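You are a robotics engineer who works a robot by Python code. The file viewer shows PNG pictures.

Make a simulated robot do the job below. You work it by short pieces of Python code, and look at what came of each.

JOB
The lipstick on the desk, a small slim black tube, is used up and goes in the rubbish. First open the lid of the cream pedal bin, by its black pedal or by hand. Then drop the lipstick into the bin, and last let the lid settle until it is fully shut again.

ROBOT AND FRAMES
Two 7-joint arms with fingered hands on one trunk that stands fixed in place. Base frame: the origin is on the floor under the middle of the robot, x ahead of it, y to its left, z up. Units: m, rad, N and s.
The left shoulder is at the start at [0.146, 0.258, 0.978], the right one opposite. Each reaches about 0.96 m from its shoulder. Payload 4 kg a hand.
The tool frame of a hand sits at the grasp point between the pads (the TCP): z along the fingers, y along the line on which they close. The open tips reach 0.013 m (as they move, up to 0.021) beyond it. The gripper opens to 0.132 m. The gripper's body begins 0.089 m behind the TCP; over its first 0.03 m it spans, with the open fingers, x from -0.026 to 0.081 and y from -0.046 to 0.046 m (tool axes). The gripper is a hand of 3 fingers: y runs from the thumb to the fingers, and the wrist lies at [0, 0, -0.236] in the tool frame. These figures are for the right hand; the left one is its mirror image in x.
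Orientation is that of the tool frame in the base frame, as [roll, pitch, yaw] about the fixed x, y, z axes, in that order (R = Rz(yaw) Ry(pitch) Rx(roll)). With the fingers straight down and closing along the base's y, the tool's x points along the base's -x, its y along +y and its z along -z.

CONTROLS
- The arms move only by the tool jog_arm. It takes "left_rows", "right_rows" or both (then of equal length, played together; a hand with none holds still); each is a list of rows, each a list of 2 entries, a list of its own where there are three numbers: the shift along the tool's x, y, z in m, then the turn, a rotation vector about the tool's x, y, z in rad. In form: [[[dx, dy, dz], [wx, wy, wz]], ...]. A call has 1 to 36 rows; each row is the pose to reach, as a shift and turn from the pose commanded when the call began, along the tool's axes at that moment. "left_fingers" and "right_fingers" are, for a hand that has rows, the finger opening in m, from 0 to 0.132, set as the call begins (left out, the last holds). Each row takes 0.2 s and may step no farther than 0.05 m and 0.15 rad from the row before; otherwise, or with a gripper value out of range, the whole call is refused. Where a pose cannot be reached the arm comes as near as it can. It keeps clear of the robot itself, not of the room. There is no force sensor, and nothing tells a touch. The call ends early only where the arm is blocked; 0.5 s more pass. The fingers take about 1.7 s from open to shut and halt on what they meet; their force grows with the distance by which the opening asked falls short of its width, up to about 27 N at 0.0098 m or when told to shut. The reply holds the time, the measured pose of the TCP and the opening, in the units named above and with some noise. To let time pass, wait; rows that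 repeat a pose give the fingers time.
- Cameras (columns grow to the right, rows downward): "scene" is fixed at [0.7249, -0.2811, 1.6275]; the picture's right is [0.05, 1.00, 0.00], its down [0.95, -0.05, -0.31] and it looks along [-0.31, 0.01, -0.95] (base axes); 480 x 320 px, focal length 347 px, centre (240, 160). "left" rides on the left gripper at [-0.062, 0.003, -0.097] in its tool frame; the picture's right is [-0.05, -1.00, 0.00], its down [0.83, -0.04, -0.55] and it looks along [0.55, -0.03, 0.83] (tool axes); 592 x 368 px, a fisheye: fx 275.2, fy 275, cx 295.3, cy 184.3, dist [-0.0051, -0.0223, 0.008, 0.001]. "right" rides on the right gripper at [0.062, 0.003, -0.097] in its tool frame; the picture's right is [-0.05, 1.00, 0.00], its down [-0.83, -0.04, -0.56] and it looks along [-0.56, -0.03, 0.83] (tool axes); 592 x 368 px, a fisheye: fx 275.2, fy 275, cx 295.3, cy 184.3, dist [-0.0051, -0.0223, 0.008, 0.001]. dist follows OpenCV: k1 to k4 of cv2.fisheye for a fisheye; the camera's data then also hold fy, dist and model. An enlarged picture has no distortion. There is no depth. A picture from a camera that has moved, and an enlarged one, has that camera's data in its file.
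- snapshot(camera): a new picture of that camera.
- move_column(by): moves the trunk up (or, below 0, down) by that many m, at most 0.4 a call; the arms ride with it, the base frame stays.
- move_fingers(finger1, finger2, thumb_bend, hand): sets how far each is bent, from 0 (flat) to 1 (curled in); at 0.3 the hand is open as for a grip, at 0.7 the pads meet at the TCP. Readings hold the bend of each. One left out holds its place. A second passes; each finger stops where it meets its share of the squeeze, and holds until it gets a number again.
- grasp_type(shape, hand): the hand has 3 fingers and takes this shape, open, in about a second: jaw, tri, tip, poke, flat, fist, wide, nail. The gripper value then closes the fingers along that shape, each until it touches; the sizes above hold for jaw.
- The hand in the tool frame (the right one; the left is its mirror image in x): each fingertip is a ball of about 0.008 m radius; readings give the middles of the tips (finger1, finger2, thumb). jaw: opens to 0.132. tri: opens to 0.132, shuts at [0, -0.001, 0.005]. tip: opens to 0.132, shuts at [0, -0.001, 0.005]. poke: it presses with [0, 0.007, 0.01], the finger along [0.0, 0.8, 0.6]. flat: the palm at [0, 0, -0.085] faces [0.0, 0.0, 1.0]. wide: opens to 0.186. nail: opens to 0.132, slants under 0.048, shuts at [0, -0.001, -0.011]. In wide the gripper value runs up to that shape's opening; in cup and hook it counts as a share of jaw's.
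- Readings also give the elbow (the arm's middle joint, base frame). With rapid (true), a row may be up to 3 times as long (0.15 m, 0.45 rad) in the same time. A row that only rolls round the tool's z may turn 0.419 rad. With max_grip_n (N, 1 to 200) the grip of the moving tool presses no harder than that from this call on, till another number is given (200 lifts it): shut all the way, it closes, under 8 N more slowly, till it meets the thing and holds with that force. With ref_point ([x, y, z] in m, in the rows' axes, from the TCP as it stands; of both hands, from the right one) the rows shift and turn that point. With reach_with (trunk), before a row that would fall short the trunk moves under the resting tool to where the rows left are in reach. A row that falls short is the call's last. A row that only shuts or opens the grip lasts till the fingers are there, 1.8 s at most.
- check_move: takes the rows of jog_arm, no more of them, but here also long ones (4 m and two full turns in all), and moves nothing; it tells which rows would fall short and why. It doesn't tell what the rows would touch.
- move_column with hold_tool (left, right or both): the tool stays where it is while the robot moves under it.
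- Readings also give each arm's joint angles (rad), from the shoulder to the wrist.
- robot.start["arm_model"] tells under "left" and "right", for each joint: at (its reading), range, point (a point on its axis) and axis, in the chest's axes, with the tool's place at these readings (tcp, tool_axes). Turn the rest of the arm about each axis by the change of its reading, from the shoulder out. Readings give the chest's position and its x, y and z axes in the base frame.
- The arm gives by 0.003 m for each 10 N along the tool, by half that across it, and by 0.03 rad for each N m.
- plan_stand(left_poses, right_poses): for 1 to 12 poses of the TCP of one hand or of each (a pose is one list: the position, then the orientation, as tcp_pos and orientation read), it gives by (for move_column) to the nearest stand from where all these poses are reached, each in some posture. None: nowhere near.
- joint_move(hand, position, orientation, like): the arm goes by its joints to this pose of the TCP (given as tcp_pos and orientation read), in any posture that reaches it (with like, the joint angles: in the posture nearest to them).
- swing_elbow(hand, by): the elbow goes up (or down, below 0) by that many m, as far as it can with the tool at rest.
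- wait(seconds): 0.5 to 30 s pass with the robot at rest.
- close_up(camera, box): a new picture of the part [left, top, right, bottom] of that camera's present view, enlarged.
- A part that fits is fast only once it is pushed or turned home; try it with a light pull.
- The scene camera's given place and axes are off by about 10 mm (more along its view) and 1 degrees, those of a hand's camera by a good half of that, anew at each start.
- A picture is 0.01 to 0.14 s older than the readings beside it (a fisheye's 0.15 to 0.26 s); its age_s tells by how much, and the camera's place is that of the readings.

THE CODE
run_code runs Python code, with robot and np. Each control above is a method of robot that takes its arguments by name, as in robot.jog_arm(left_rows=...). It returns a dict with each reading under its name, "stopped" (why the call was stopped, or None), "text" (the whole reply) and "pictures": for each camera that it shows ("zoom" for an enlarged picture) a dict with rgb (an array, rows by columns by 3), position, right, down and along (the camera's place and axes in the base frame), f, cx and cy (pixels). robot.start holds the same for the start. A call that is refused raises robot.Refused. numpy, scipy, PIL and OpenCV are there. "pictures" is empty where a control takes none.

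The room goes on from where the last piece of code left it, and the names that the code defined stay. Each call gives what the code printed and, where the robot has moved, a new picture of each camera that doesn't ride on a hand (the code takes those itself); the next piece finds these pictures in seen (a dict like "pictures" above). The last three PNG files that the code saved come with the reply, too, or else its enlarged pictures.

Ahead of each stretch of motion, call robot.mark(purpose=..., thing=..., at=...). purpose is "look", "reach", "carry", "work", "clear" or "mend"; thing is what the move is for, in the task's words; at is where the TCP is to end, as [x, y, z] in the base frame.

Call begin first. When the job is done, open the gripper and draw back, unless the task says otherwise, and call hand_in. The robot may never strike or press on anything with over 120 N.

Request:
begin()

```text
The code runs in /workdir/runs/start0.
time_s: 0.0
left_tcp_pos: [0.5627, -0.0585, 1.0709]
left_orientation: [3.138, -0.001, -3.141]
left_gripper_width: 0.132
left_shape: jaw
left_bend: [0.3, 0.3, 0.3]
left_fingertips: [[-0.0124, 0.0741, 0.006], [0.0123, 0.074, 0.005], [-0.0001, -0.075, 0.0035]]
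left_joint angles: [2.602, 0.15, -1.37, 1.44, 2.15, -1.894, 3.021]
left_elbow: [0.424, 0.2767, 1.1756]
right_tcp_pos: [0.4609, -0.4977, 1.0204]
right_orientation: [3.139, -0.003, -3.141]
right_gripper_width: 0.1319
right_shape: jaw
right_bend: [0.3, 0.3, 0.3]
right_fingertips: [[0.0118, 0.0739, 0.0054], [-0.0115, 0.074, 0.0054], [0.0, -0.0755, 0.004]]
right_joint angles: [0.822, 2.398, -0.309, 1.728, -0.796, 1.632, 1.456]
right_elbow: [0.0824, -0.4938, 1.2142]
trunk travel left (down, up): [-0.05, 0.412]
chest position: [0.115, -0.0022, 0.9931]
chest axes: [[0.9071, 0.0006, -0.421], [0.0002, 1.0, 0.0019], [0.421, -0.0018, 0.907]]
at 0 s; pictures: scene
```

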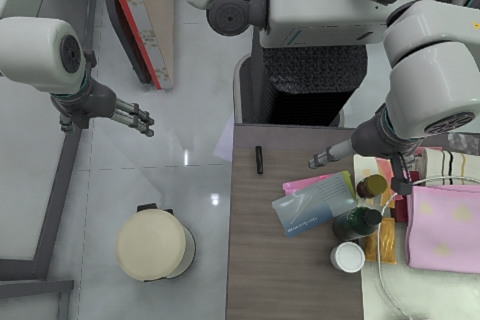

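```python
from PIL import Image
import json
print(robot.start.keys())
for k,v in robot.start.items():
    if k not in ('pictures','text'): print(k, v)
p=robot.start['pictures']['scene']
print({k:v for k,v in p.items() if k!='rgb'})
def save(p,name,s=1):
    im=Image.fromarray(np.asarray(p['rgb']).astype(np.uint8))
    if s!=1: im=im.resize((int(im.width*s),int(im.height*s)),Image.LANCZOS)
    im.save(name)
save(p,'scene.png',3)
L=robot.snapshot(camera='left'); R=robot.snapshot(camera='right')
print(L['text']);print(R['text'])
save(L['pictures']['left'],'l.png',2); save(R['pictures']['right'],'r.png',2)
```

```text
dict_keys(['stopped', 'text', 'time_s', 'left_tcp_pos', 'left_orientation', 'left_gripper_width', 'left_shape', 'left_bend', 'left_fingertips', 'left_joint angles', 'left_elbow', 'right_tcp_pos', 'right_orientation', 'right_gripper_width', 'right_shape', 'right_bend', 'right_fingertips', 'right_joint angles', 'right_elbow', 'trunk travel left (down, up)', 'chest position', 'chest axes', 'pictures', 'arm_model'])
stopped None
time_s 0.0
left_tcp_pos [0.5627, -0.0585, 1.0709]
left_orientation [3.138, -0.001, -3.141]
left_gripper_width 0.132
left_shape jaw
left_bend [0.3, 0.3, 0.3]
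left_fingertips [[-0.0124, 0.0741, 0.006], [0.0123, 0.074, 0.005], [-0.0001, -0.075, 0.0035]]
left_joint angles [2.602, 0.15, -1.37, 1.44, 2.15, -1.894, 3.021]
left_elbow [0.424, 0.2767, 1.1756]
right_tcp_pos [0.4609, -0.4977, 1.0204]
right_orientation [3.139, -0.003, -3.141]
right_gripper_width 0.1319
right_shape jaw
right_bend [0.3, 0.3, 0.3]
right_fingertips [[0.0118, 0.0739, 0.0054], [-0.0115, 0.074, 0.0054], [0.0, -0.0755, 0.004]]
right_joint angles [0.822, 2.398, -0.309, 1.728, -0.796, 1.632, 1.456]
right_elbow [0.0824, -0.4938, 1.2142]
trunk travel left (down, up) [-0.05, 0.412]
chest position [0.115, -0.0022, 0.9931]
chest axes [[0.9071, 0.0006, -0.421], [0.0002, 1.0, 0.0019], [0.421, -0.0018, 0.907]]
arm_model {'left': {'at': [2.60159, 0.14923, -1.36956, 1.44025, 2.15007, -1.89316, 3.02047], 'range': [[-1.15192, 2.96706], [-0.40143, 2.56563], [-2.56563, 2.56563], [0.03491, 2.51327], [-2.86234, 2.86234], [-2.00713, 2.00713], [-3.00197, 3.00197]], 'point': [[0.0347, 0.1865, -0.001], [0.0347, 0.2601, -0.0012], [0.0861, 0.2753, 0.0855], [0.2028, 0.2804, 0.2949], [0.2152, 0.177, 0.3608], [0.2656, -0.0534, 0.4738], [0.289, -0.0535, 0.424]], 'axis': [[-0.0008, -1.0, 0.0018], [-0.8604, 0.0016, 0.5096], [-0.504, -0.1498, -0.8506], [0.858, -0.1992, -0.4734], [0.0321, 0.9407, -0.3377], [-0.8987, -0.1207, -0.4216], [-0.425, 0.0027, 0.9052]], 'slides': [False, False, False, False, False, False, False], 'tcp': [0.366, -0.054, 0.2599], 'tool_axes': [[-0.9052, 0.0001, -0.425], [0.0013, 1.0, -0.0024], [0.425, -0.0027, -0.9052]]}, 'right': {'at': [0.82222, 2.39791, -0.30962, 1.72788, -0.79535, 1.63206, 1.45613], 'range': [[-1.15192, 2.96706], [-0.40143, 2.56563], [-2.56563, 2.56563], [0.03491, 2.51327], [-2.86234, 2.86234], [-2.00713, 2.00713], [-3.00197, 3.00197]], 'point': [[0.0344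, -0.1827, -0.0004], [0.0343, -0.2563, -0.0002], [-0.021, -0.3251, 0.0506], [-0.1248, -0.4928, 0.187], [-0.034, -0.5287, 0.2622], [0.1935, -0.4932, 0.386], [0.2169, -0.4934, 0.3362]], 'axis': [[-0.0008, -1.0, 0.0018], [-0.6766, -0.0007, -0.7363], [-0.5425, -0.6756, 0.4992], [-0.268, 0.7024, 0.6594], [0.8712, -0.1154, 0.4771], [0.106, 0.9933, 0.0466], [0.4251, -0.0029, -0.9052]], 'slides': [False, False, False, False, False, False, False], 'tcp': [0.294, -0.4939, 0.1721], 'tool_axes': [[-0.9052, 0.0014, -0.4251], [0.0025, 1.0, -0.002], [0.4251, -0.0029, -0.9052]]}}
{'position': array([ 0.7249, -0.2811,  1.6275]), 'right': array([0.0477, 0.9989, 0.    ]), 'down': array([ 0.9505, -0.0454, -0.3074]), 'along': array([-0.307 ,  0.0146, -0.9516]), 'f': 347.4, 'cx': 240.0, 'cy': 160.0, 'age_s': 0.066}
taken
taken
at 0 s; pictures: scene.png, l.png, r.png
```

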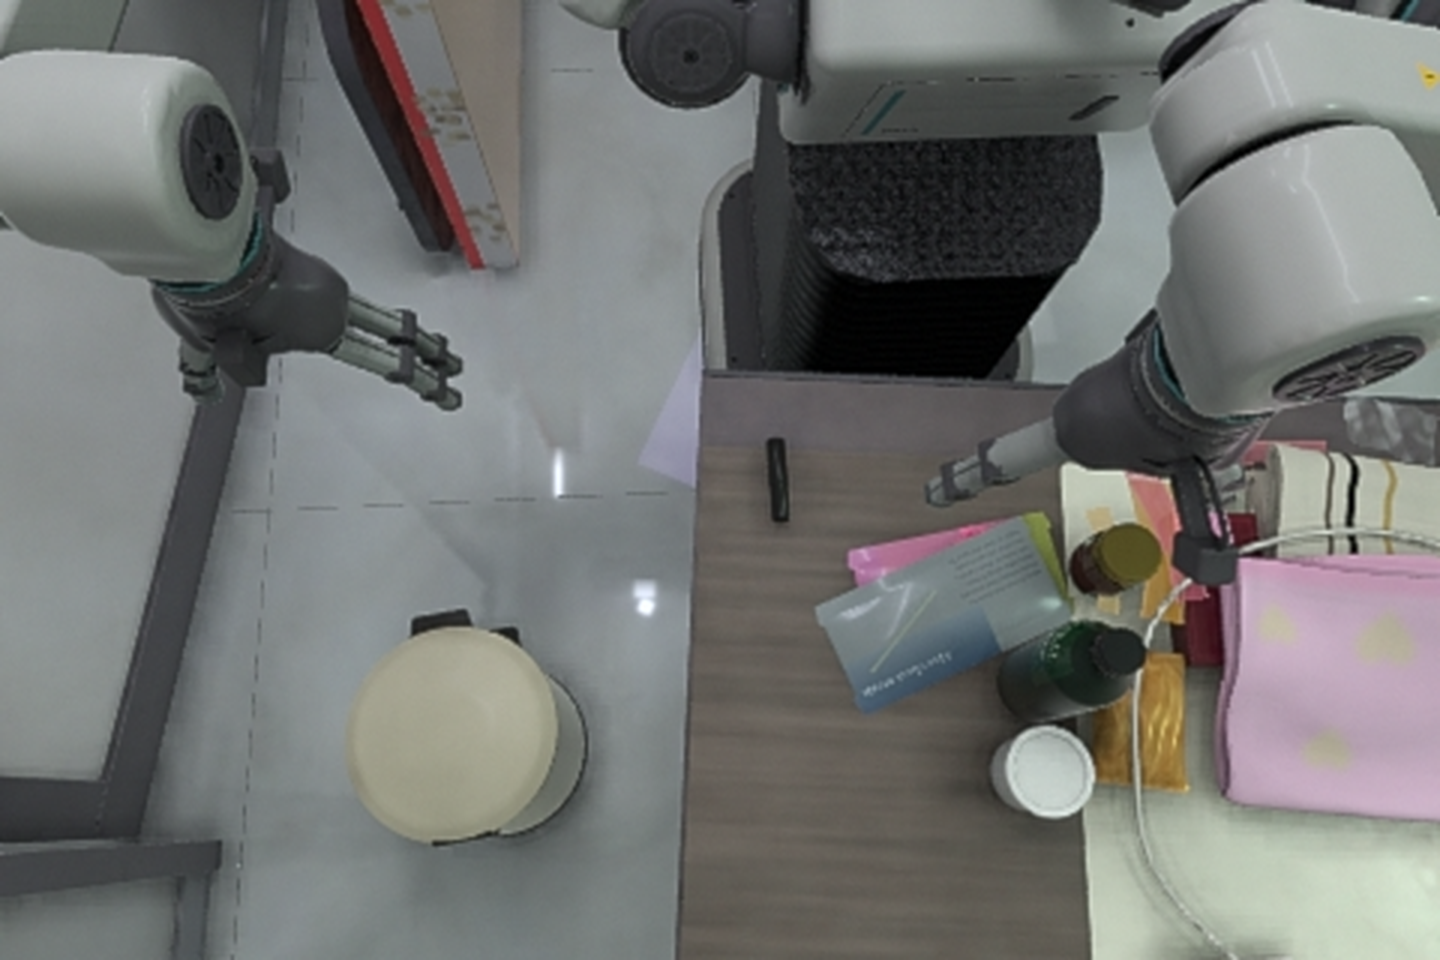

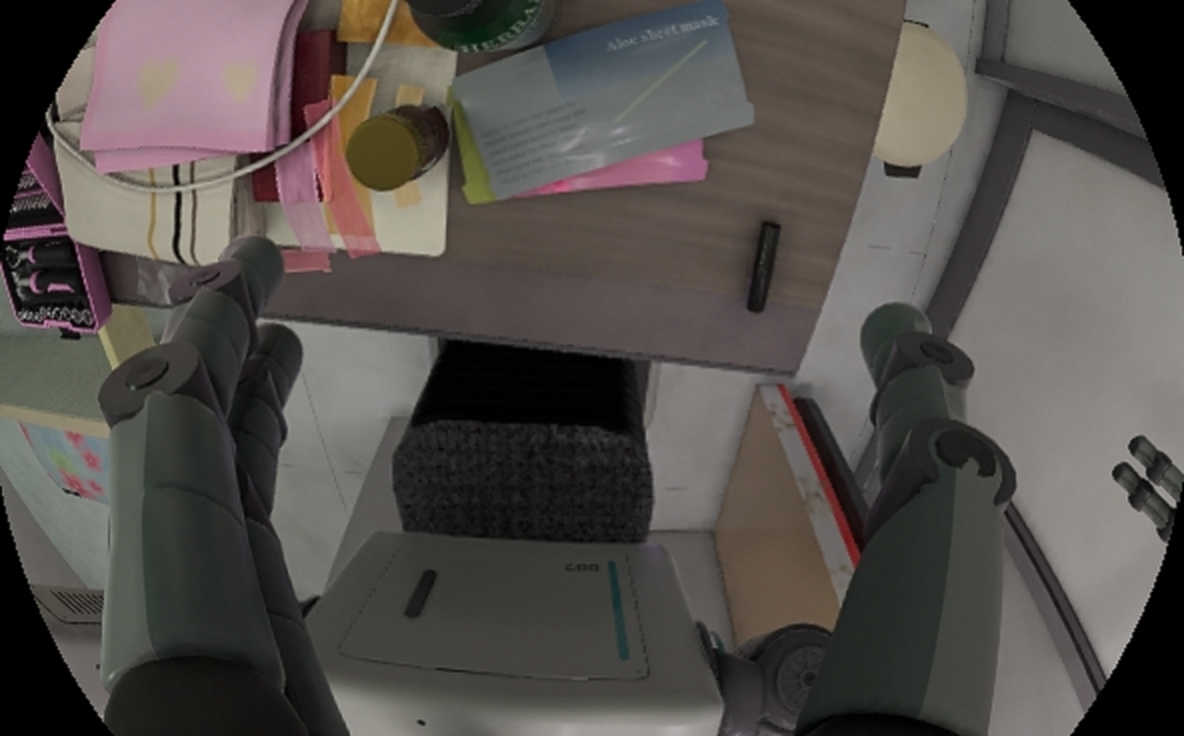

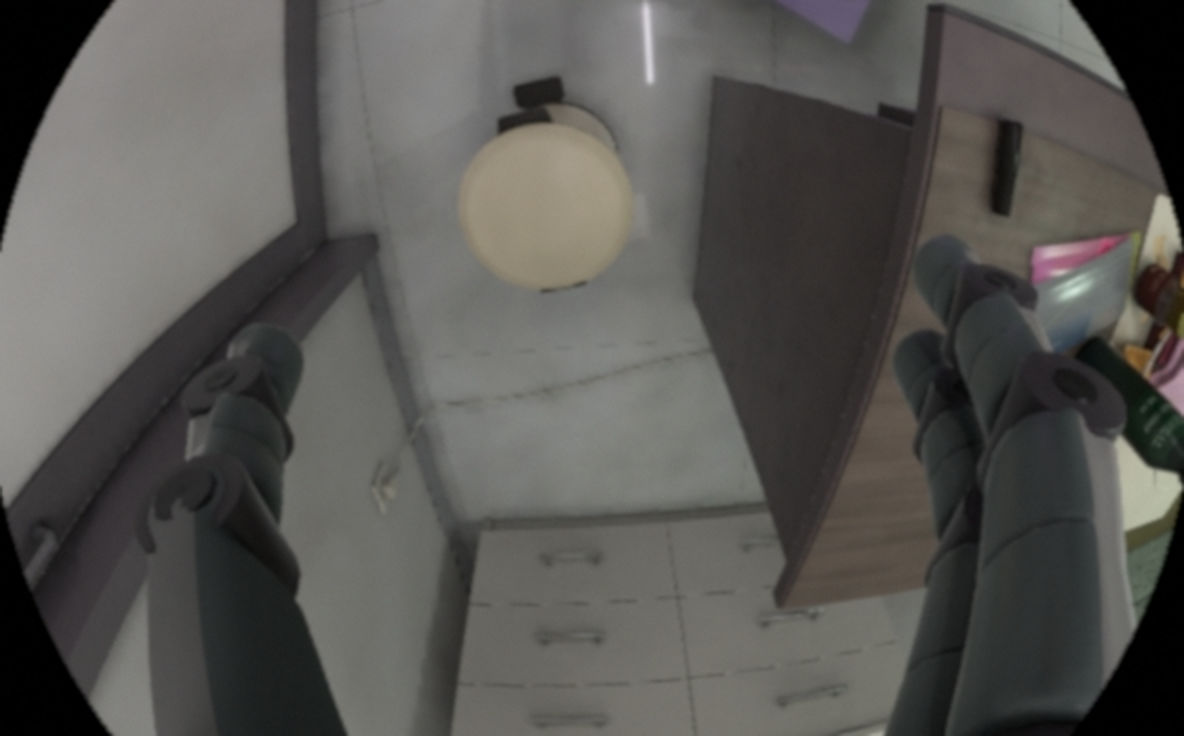

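```python
import cv2
from scipy.spatial.transform import Rotation as Rot
print({k:v for k,v in R['pictures']['right'].items() if k!='rgb'})
print({k:v for k,v in L['pictures']['left'].items() if k!='rgb'})
S0=robot.start['pictures']['scene']; L0=L['pictures']['left']; R0=R['pictures']['right']
z1=robot.close_up(camera='scene',box=[100,190,220,295]); print(z1['text'])
Z1=z1['pictures']['zoom']; print({k:v for k,v in Z1.items() if k!='rgb'}, Z1['rgb'].shape)
z2=robot.close_up(camera='right',box=[210,20,340,160]); Z2=z2['pictures']['zoom']; print({k:v for k,v in Z2.items() if k!='rgb'}, Z2['rgb'].shape)
z3=robot.close_up(camera='scene',box=[225,120,305,190]); Z3=z3['pictures']['zoom']; print({k:v for k,v in Z3.items() if k!='rgb'}, Z3['rgb'].shape)
save(Z1,'z1.png',1.5);save(Z2,'z2.png',1.5);save(Z3,'z3.png',1.5)
```

```text
{'position': array([ 0.3966, -0.4941,  1.1161]), 'right': array([5.520e-02, 9.985e-01, 8.000e-04]), 'down': array([ 0.8311, -0.0463,  0.5541]), 'along': array([ 0.5532, -0.0299, -0.8325]), 'f': 275.2, 'cx': 295.3, 'cy': 184.3, 'fy': 275.0, 'dist': array([-0.0051, -0.0223,  0.008 ,  0.001 ]), 'model': 'fisheye', 'age_s': 0.172}
{'position': array([ 0.624 , -0.0552,  1.1669]), 'right': array([ 5.200e-02, -9.987e-01, -8.000e-04]), 'down': array([-0.8306, -0.0436,  0.5551]), 'along': array([-0.5544, -0.0282, -0.8317]), 'f': 275.2, 'cx': 295.3, 'cy': 184.3, 'fy': 275.0, 'dist': array([-0.0051, -0.0223,  0.008 ,  0.001 ]), 'model': 'fisheye', 'age_s': 0.186}
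3.05 times; it has an f, cx and cy of its own
{'position': array([ 0.7249, -0.2811,  1.6275]), 'right': array([0.0477, 0.9989, 0.    ]), 'down': array([ 0.9505, -0.0454, -0.3074]), 'along': array([-0.307 ,  0.0146, -0.9516]), 'f': 1058.7, 'cx': 483.8, 'cy': -91.4, 'age_s': 0.066} (320, 480, 3)
{'position': array([ 0.3966, -0.4941,  1.1161]), 'right': array([5.520e-02, 9.985e-01, 8.000e-04]), 'down': array([ 0.8311, -0.0463,  0.5541]), 'along': array([ 0.5532, -0.0299, -0.8325]), 'f': 947.2, 'cx': 382.3, 'cy': 676.0, 'age_s': 0.172} (592, 592, 3)
{'position': array([ 0.7249, -0.2811,  1.6275]), 'right': array([0.0477, 0.9989, 0.    ]), 'down': array([ 0.9505, -0.0454, -0.3074]), 'along': array([-0.307 ,  0.0146, -0.9516]), 'f': 1588.0, 'cx': 125.7, 'cy': 182.9, 'age_s': 0.066} (320, 480, 3)
at 0 s; pictures: z1.png, z2.png, z3.png
```

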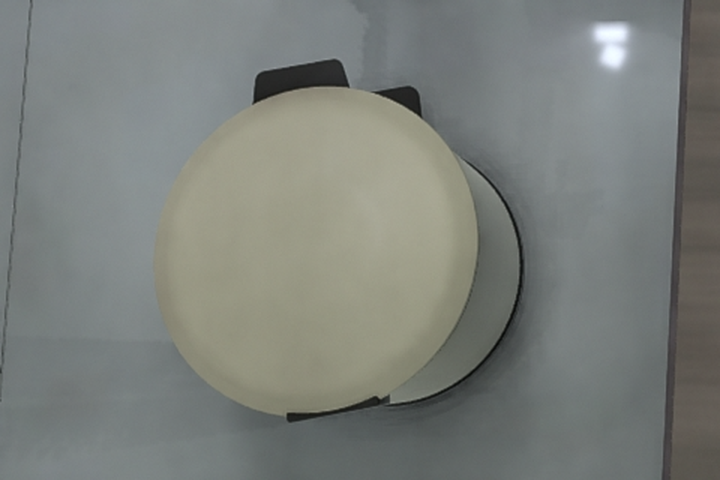

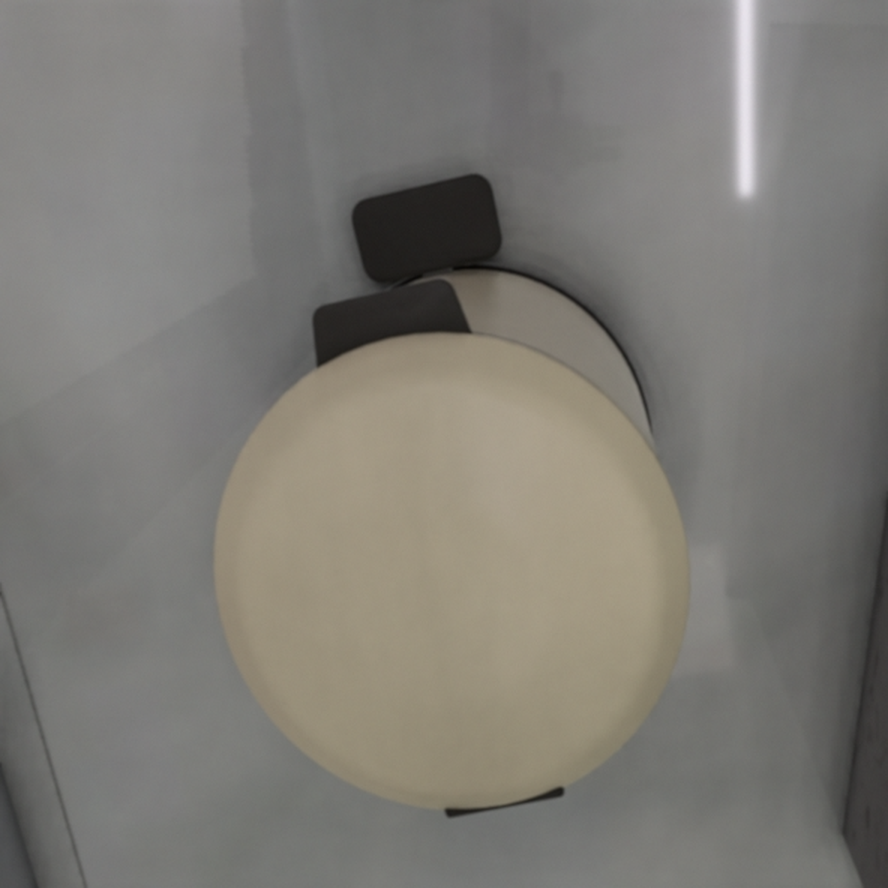

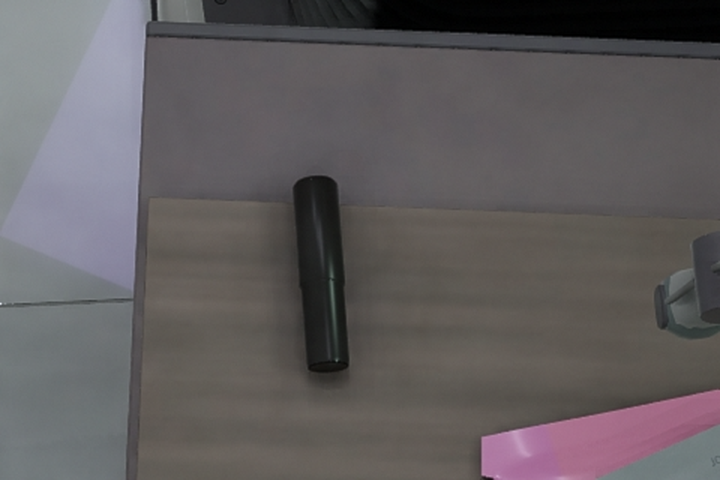

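```python
def ray(p,u,v):
    if p.get('model')=='fisheye':
        K=np.array([[p['f'],0,p['cx']],[0,p['fy'],p['cy']],[0,0,1.]])
        xd=(u-p['cx'])/p['f']; yd=(v-p['cy'])/p['fy']; td=np.hypot(xd,yd); th=td; k=p['dist']
        for _ in range(20):
            f=th*(1+k[0]*th**2+k[1]*th**4+k[2]*th**6+k[3]*th**8)-td
            df=1+3*k[0]*th**2+5*k[1]*th**4+7*k[2]*th**6+9*k[3]*th**8
            th-=f/df
        s=np.sin(th)/max(td,1e-9)
        c=np.array([xd*s,yd*s,np.cos(th)])
    else:
        c=np.array([(u-p['cx'])/p['f'],(v-p['cy'])/p['f'],1.])
    d=c[0]*np.array(p['right'])+c[1]*np.array(p['down'])+c[2]*np.array(p['along'])
    return np.array(p['position'],float),d/np.linalg.norm(d)
def proj(p,X):
    d=np.array(X)-p['position']; c=np.array([d@p['right'],d@p['down'],d@p['along']])
    if p.get('model')=='fisheye':
        r=np.hypot(c[0],c[1]); th=np.arctan2(r,c[2]); k=p['dist']
        td=th*(1+k[0]*th**2+k[1]*th**4+k[2]*th**6+k[3]*th**8)
        return np.array([p['cx']+p['f']*td*c[0]/r,p['cy']+p['fy']*td*c[1]/r])
    return np.array([p['cx']+p['f']*c[0]/c[2],p['cy']+p['f']*c[1]/c[2]])
def tri(*rays):
    A=np.zeros((3,3));b=np.zeros(3)
    for o,d in rays:
        M=np.eye(3)-np.outer(d,d);A+=M;b+=M@o
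    X=np.linalg.solve(A,b)
    return X,[float(np.linalg.norm(np.cross(X-o,d))) for o,d in rays]
def onz(r,z):
    o,d=r; return o+d*(z-o[2])/d[2]
np.set_printoptions(precision=4,suppress=True)
def rs(p,u,v,s): return ray(p,u/s,v/s)
for n,a,b in [('tabL',(257,72),(314,312)),('tabR',(341,59),(450,279)),('hL',(288,421),(447,816)),('hR',(381,403),(564,795)),('pedR',(417,87),(487,174))]:
    print(n,tri(rs(Z1,*a,1.5),rs(Z2,*b,1.5)))
for n,a,b,c in [('lipA',(315,182),(756,308),(1010,124)),('lipB',(328,365),(770,226),(1002,211))]:
    r1,r2,r3=rs(Z3,*a,1.5),rs(L0,*b,2),rs(R0,*c,2)
    print(n,tri(r1,r2,r3),tri(r1,r2),tri(r2,r3),tri(r1,r3))
print('desk corner',tri(rs(Z3,147,22,1.5),rs(L0,797,376,2),rs(R0,940,5,2)))
zl=robot.close_up(camera='left',box=[410,0,510,100]); ZL=zl['pictures']['zoom']; save(ZL,'zl.png',1.5)
zl2=robot.close_up(camera='left',box=[340,90,440,200]); ZL2=zl2['pictures']['zoom']; save(ZL2,'zl2.png',1.5)
zr2=robot.close_up(camera='right',box=[450,0,560,130]); ZR2=zr2['pictures']['zoom']; save(ZR2,'zr2.png',1.5)
```

```text
tabL (array([ 0.4834, -0.6218,  0.4175]), [0.008551253378371749, 0.008551253378371785])
tabR (array([ 0.4747, -0.5596,  0.4131]), [0.00807732044633623, 0.008077320446336014])
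hL (array([ 0.7383, -0.5909,  0.4051]), [0.009424871599813657, 0.009424871599813646])
hR (array([ 0.7288, -0.5247,  0.4063]), [0.008481560769033981, 0.008481560769034044])
pedR (array([ 0.4492, -0.5533,  0.1392]), [0.006790917408769422, 0.006790917408769222])
lipA (array([ 0.4246, -0.206 ,  0.7869]), [0.013922241997151188, 0.012198501826894031, 0.00918974813200042]) (array([ 0.4047, -0.2164,  0.7336]), [0.004401265853131258, 0.004401265853131264]) (array([ 0.4277, -0.1962,  0.7842]), [0.006645642240132061, 0.0066456422401320325]) (array([ 0.4237, -0.2187,  0.8099]), [0.0044576124568534515, 0.0044576124568534254])
lipB (array([ 0.4945, -0.2036,  0.7883]), [0.015644030088281195, 0.013193166682311143, 0.012018065354028466]) (array([ 0.4821, -0.2153,  0.7322]), [0.00607603884949073, 0.006076038849490624]) (array([ 0.4975, -0.1923,  0.7861]), [0.008252774865839415, 0.008252774865839356]) (array([ 0.4899, -0.2159,  0.8093]), [0.00837697478058349, 0.008376974780583468])
desk corner (array([ 0.3496, -0.267 ,  0.7709]), [0.013229760132457191, 0.011567079612119821, 0.00948252371460574])
at 0 s; pictures: zl.png, zl2.png, zr2.png
```

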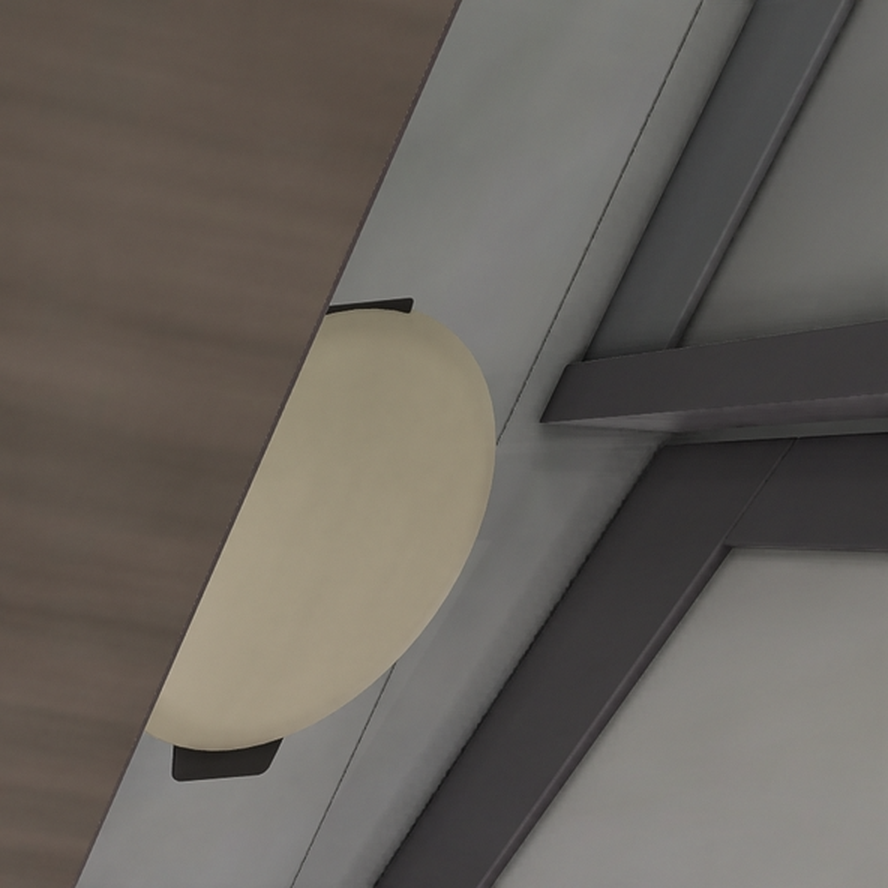

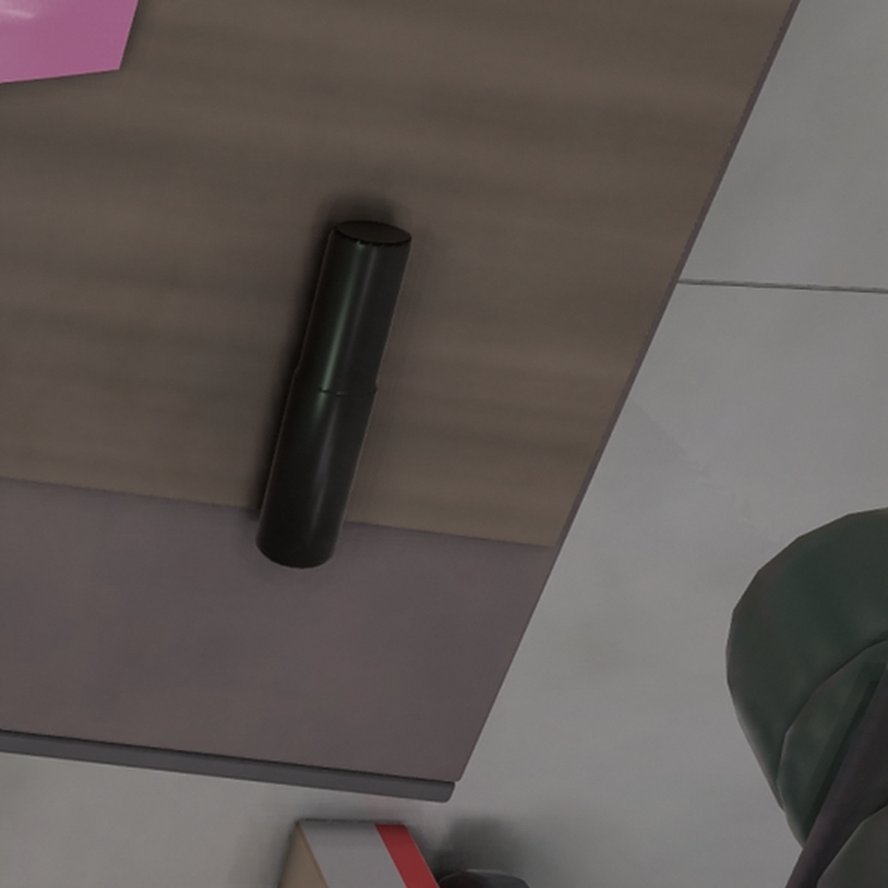

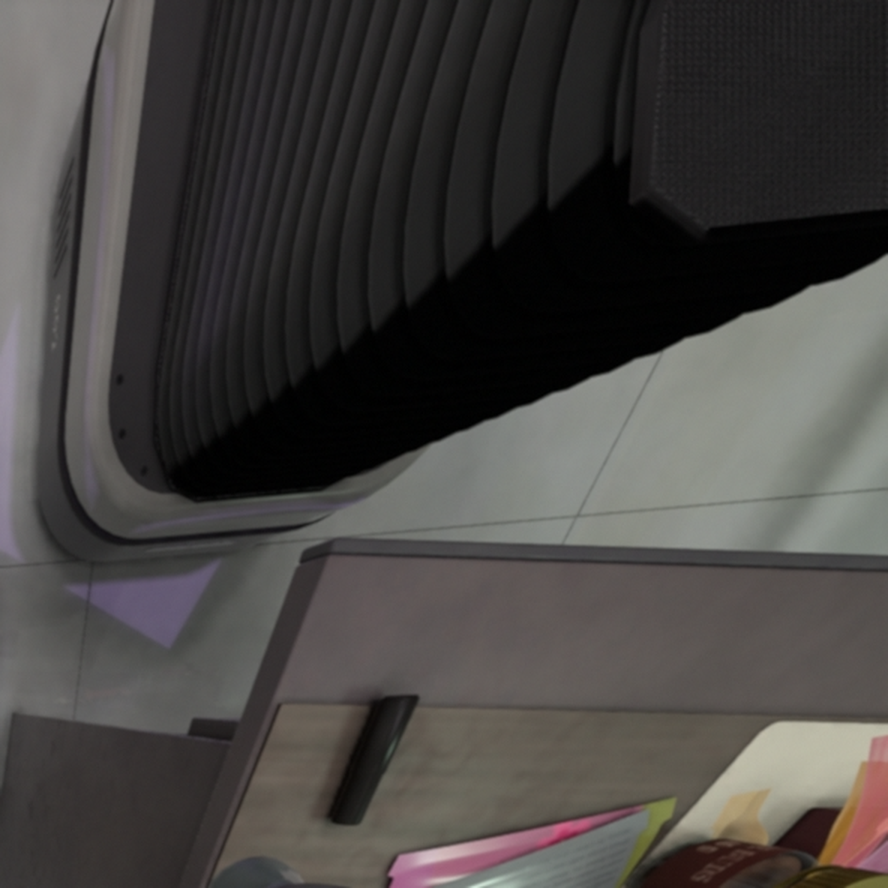

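```python
def zoom(cam,box,name=None,s=1.5):
    z=robot.close_up(camera=cam,box=box)['pictures']['zoom']
    if name: save(z,name,s)
    return z
ZA=zoom('scene',[110,95,170,145],'za.png',2)
ZB=zoom('scene',[295,135,355,185],'zb.png',2)
ZC=zoom('scene',[45,100,105,150],'zc.png',2)
st=robot.start
def Rm(o): return Rot.from_euler('xyz',o).as_matrix()
def tips(r,h): 
    return np.array(r[h+'_tcp_pos'])+np.array(r[h+'_fingertips'])@Rm(r[h+'_orientation']).T
for t in tips(st,'right'): print('R',t,proj(ZA,t)*2,proj(ZC,t)*2,proj(R0,t)*2,proj(L0,t)*2)
for t in tips(st,'left'): print('L',t,proj(ZB,t)*2,proj(L0,t)*2)
```

```text
R [ 0.449  -0.4238  1.0152] [719.358  380.7503] [1551.358   316.7503] [908.2467 300.9328] [1121.0797  482.5462]
R [ 0.4723 -0.4237  1.0152] [716.4319 525.6198] [1548.4319  461.6198] [887.407  383.5666] [1137.711   456.3232]
R [ 0.4609 -0.5732  1.0162] [-295.1846  496.2101] [536.8154 432.2101] [284.8828 375.7866] [1201.6331  457.8295]
L [0.5751 0.0156 1.0652] [1588.7846  448.8176] [270.5869 285.9912]
L [0.5504 0.0155 1.0662] [1554.5391  268.7507] [291.5156 377.3565]
L [ 0.5628 -0.1335  1.0671] [453.6902 407.5258] [899.0964 363.7971]
at 0 s; pictures: za.png, zb.png, zc.png
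```

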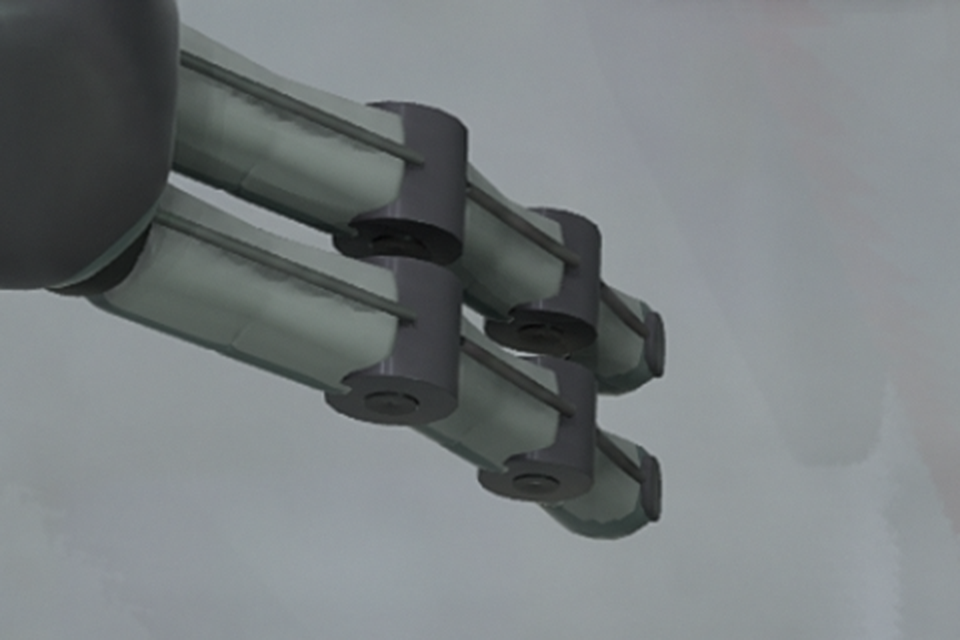

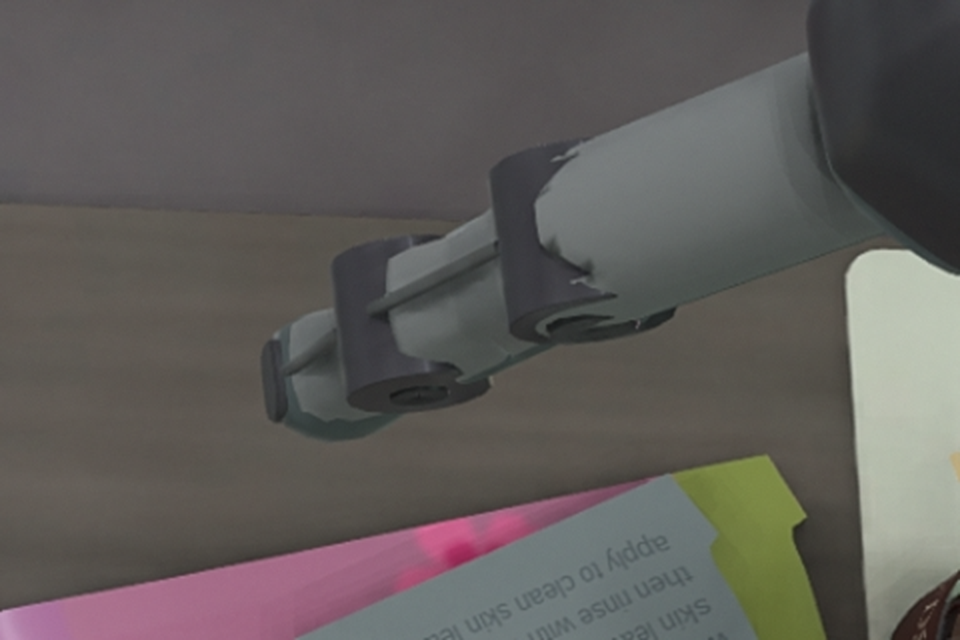

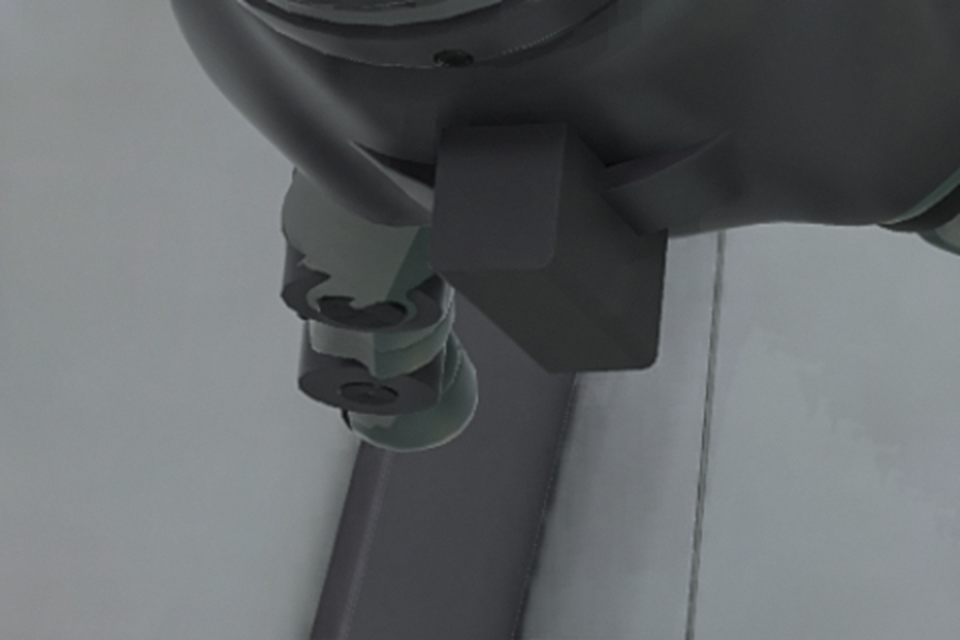

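```python
S1=zoom('scene',[190,100,310,180],'s1.png',2.5)
S2=zoom('scene',[265,160,385,240],'s2.png',2.5)
S3=zoom('scene',[0,200,180,320],'s3.png',2.5)
```

```text
at 0 s; pictures: s1.png, s2.png, s3.png
```

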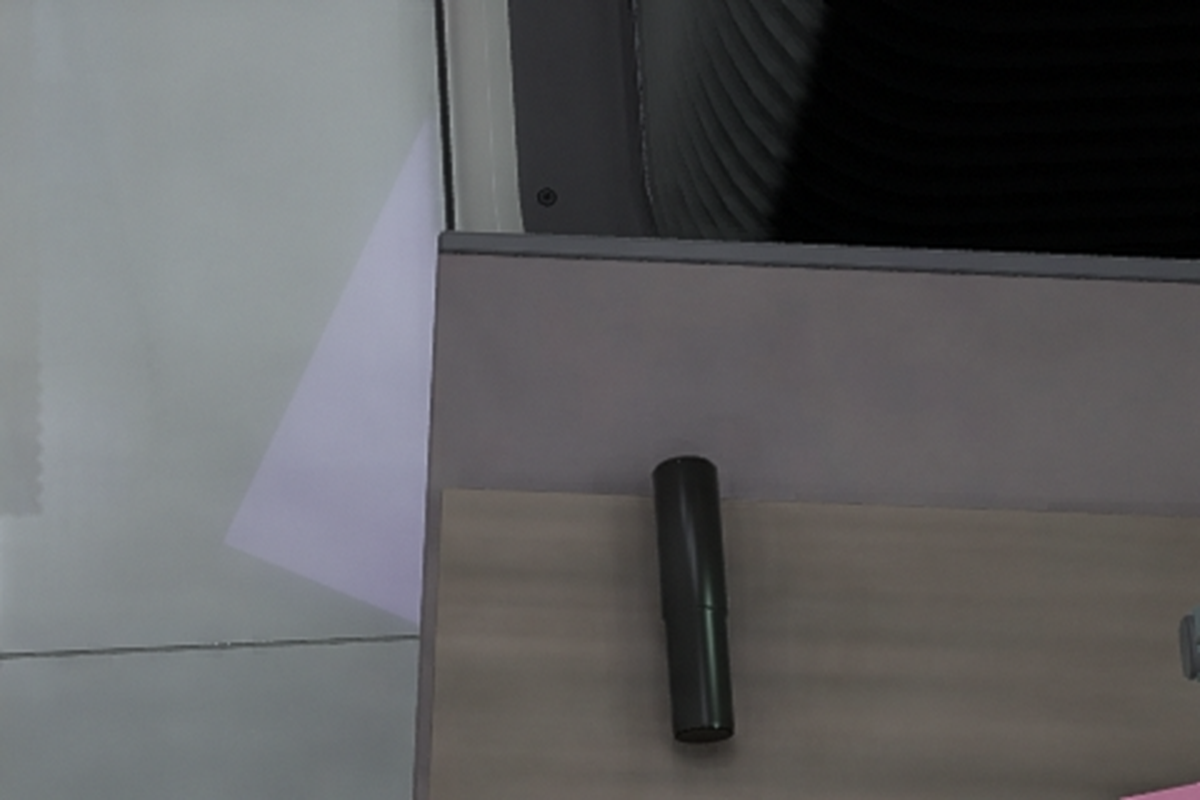

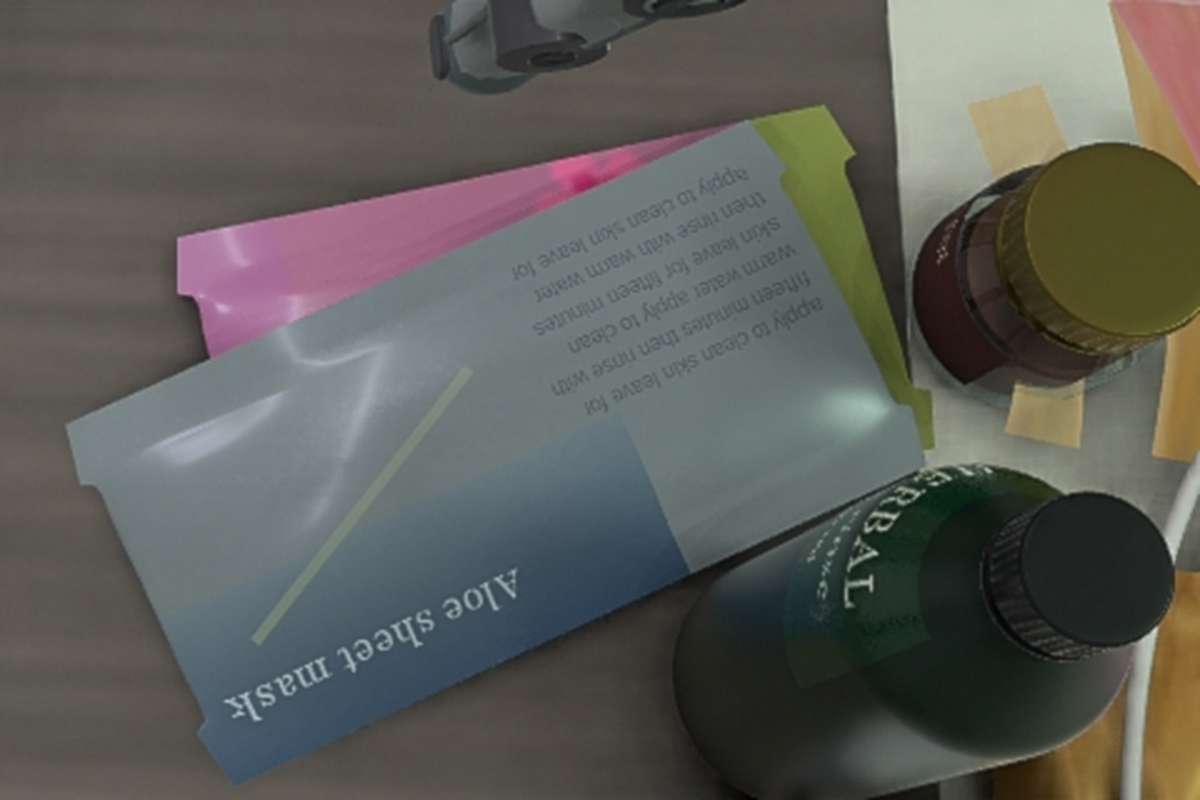

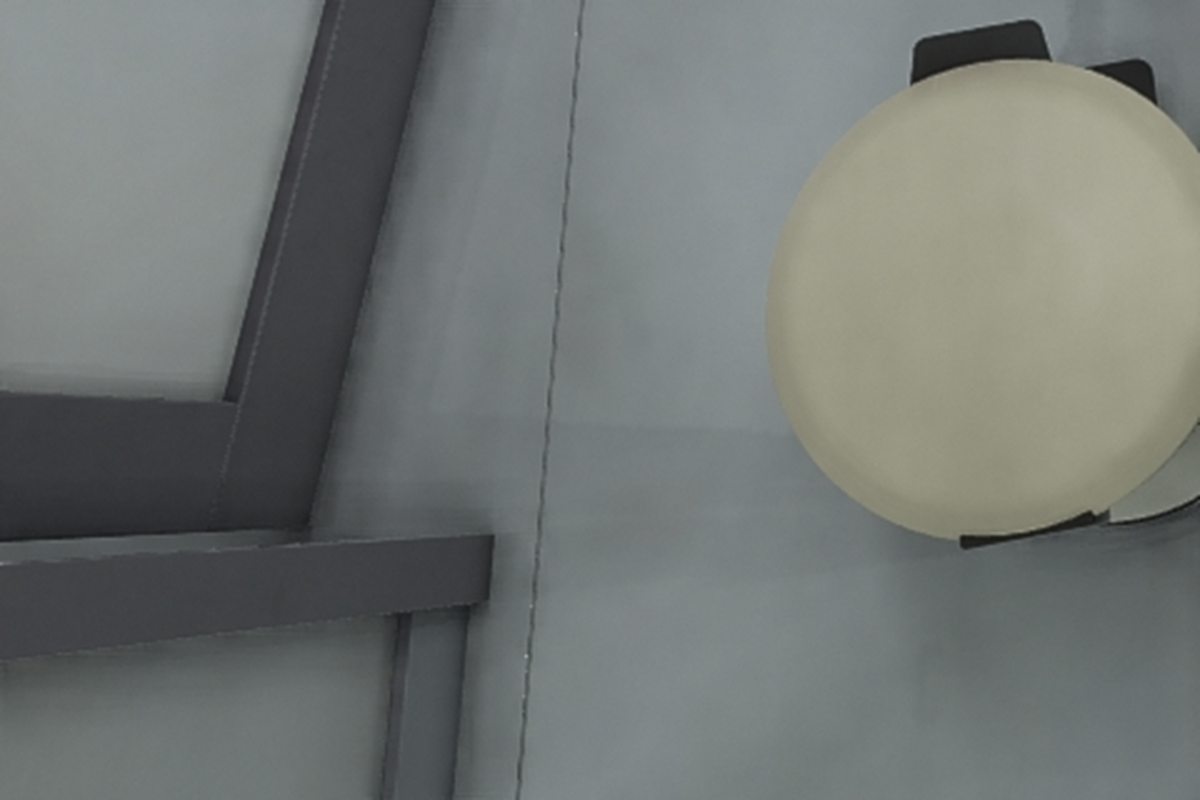

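```python
RA=zoom('right',[430,100,520,200],'ra.png',1.5)
RB=zoom('right',[90,90,210,210],'rb.png',1.5)
RC=zoom('right',[330,0,480,110],'rc.png',1.5)
```

```text
at 0 s; pictures: ra.png, rb.png, rc.png
```

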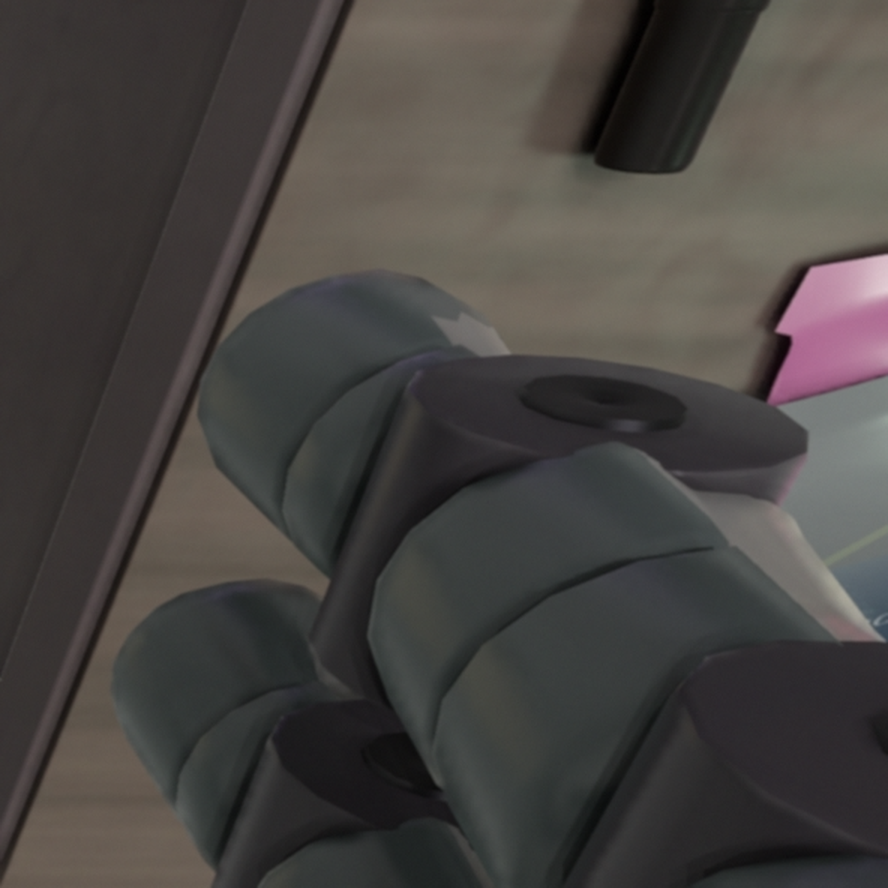

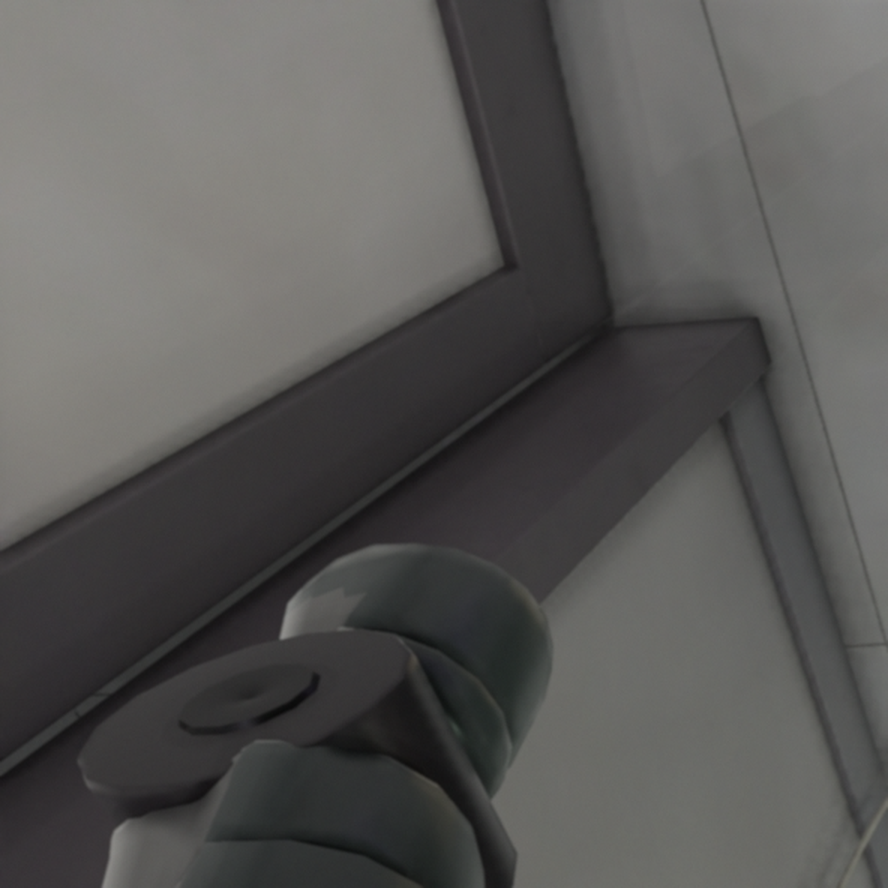

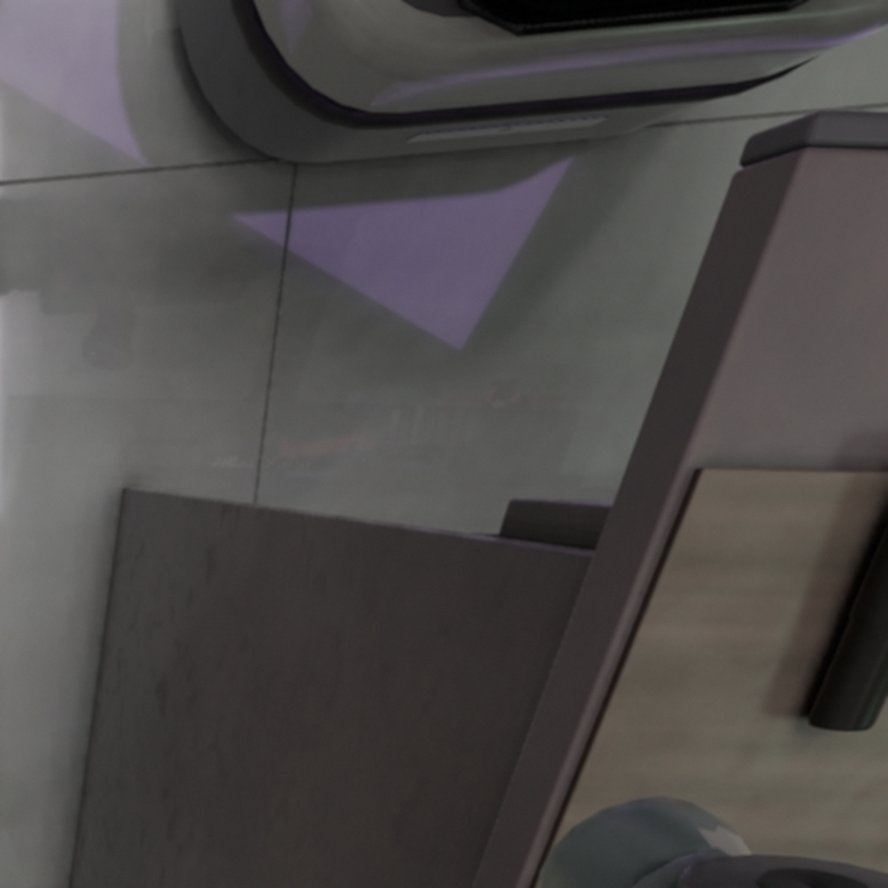

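```python
LA=zoom('left',[90,105,180,200],'la.png',1.5)
LB=zoom('left',[410,110,510,200],'lb.png',1.5)
LC=zoom('left',[215,0,390,115],'lc.png',2)
```

```text
at 0 s; pictures: la.png, lb.png, lc.png
```

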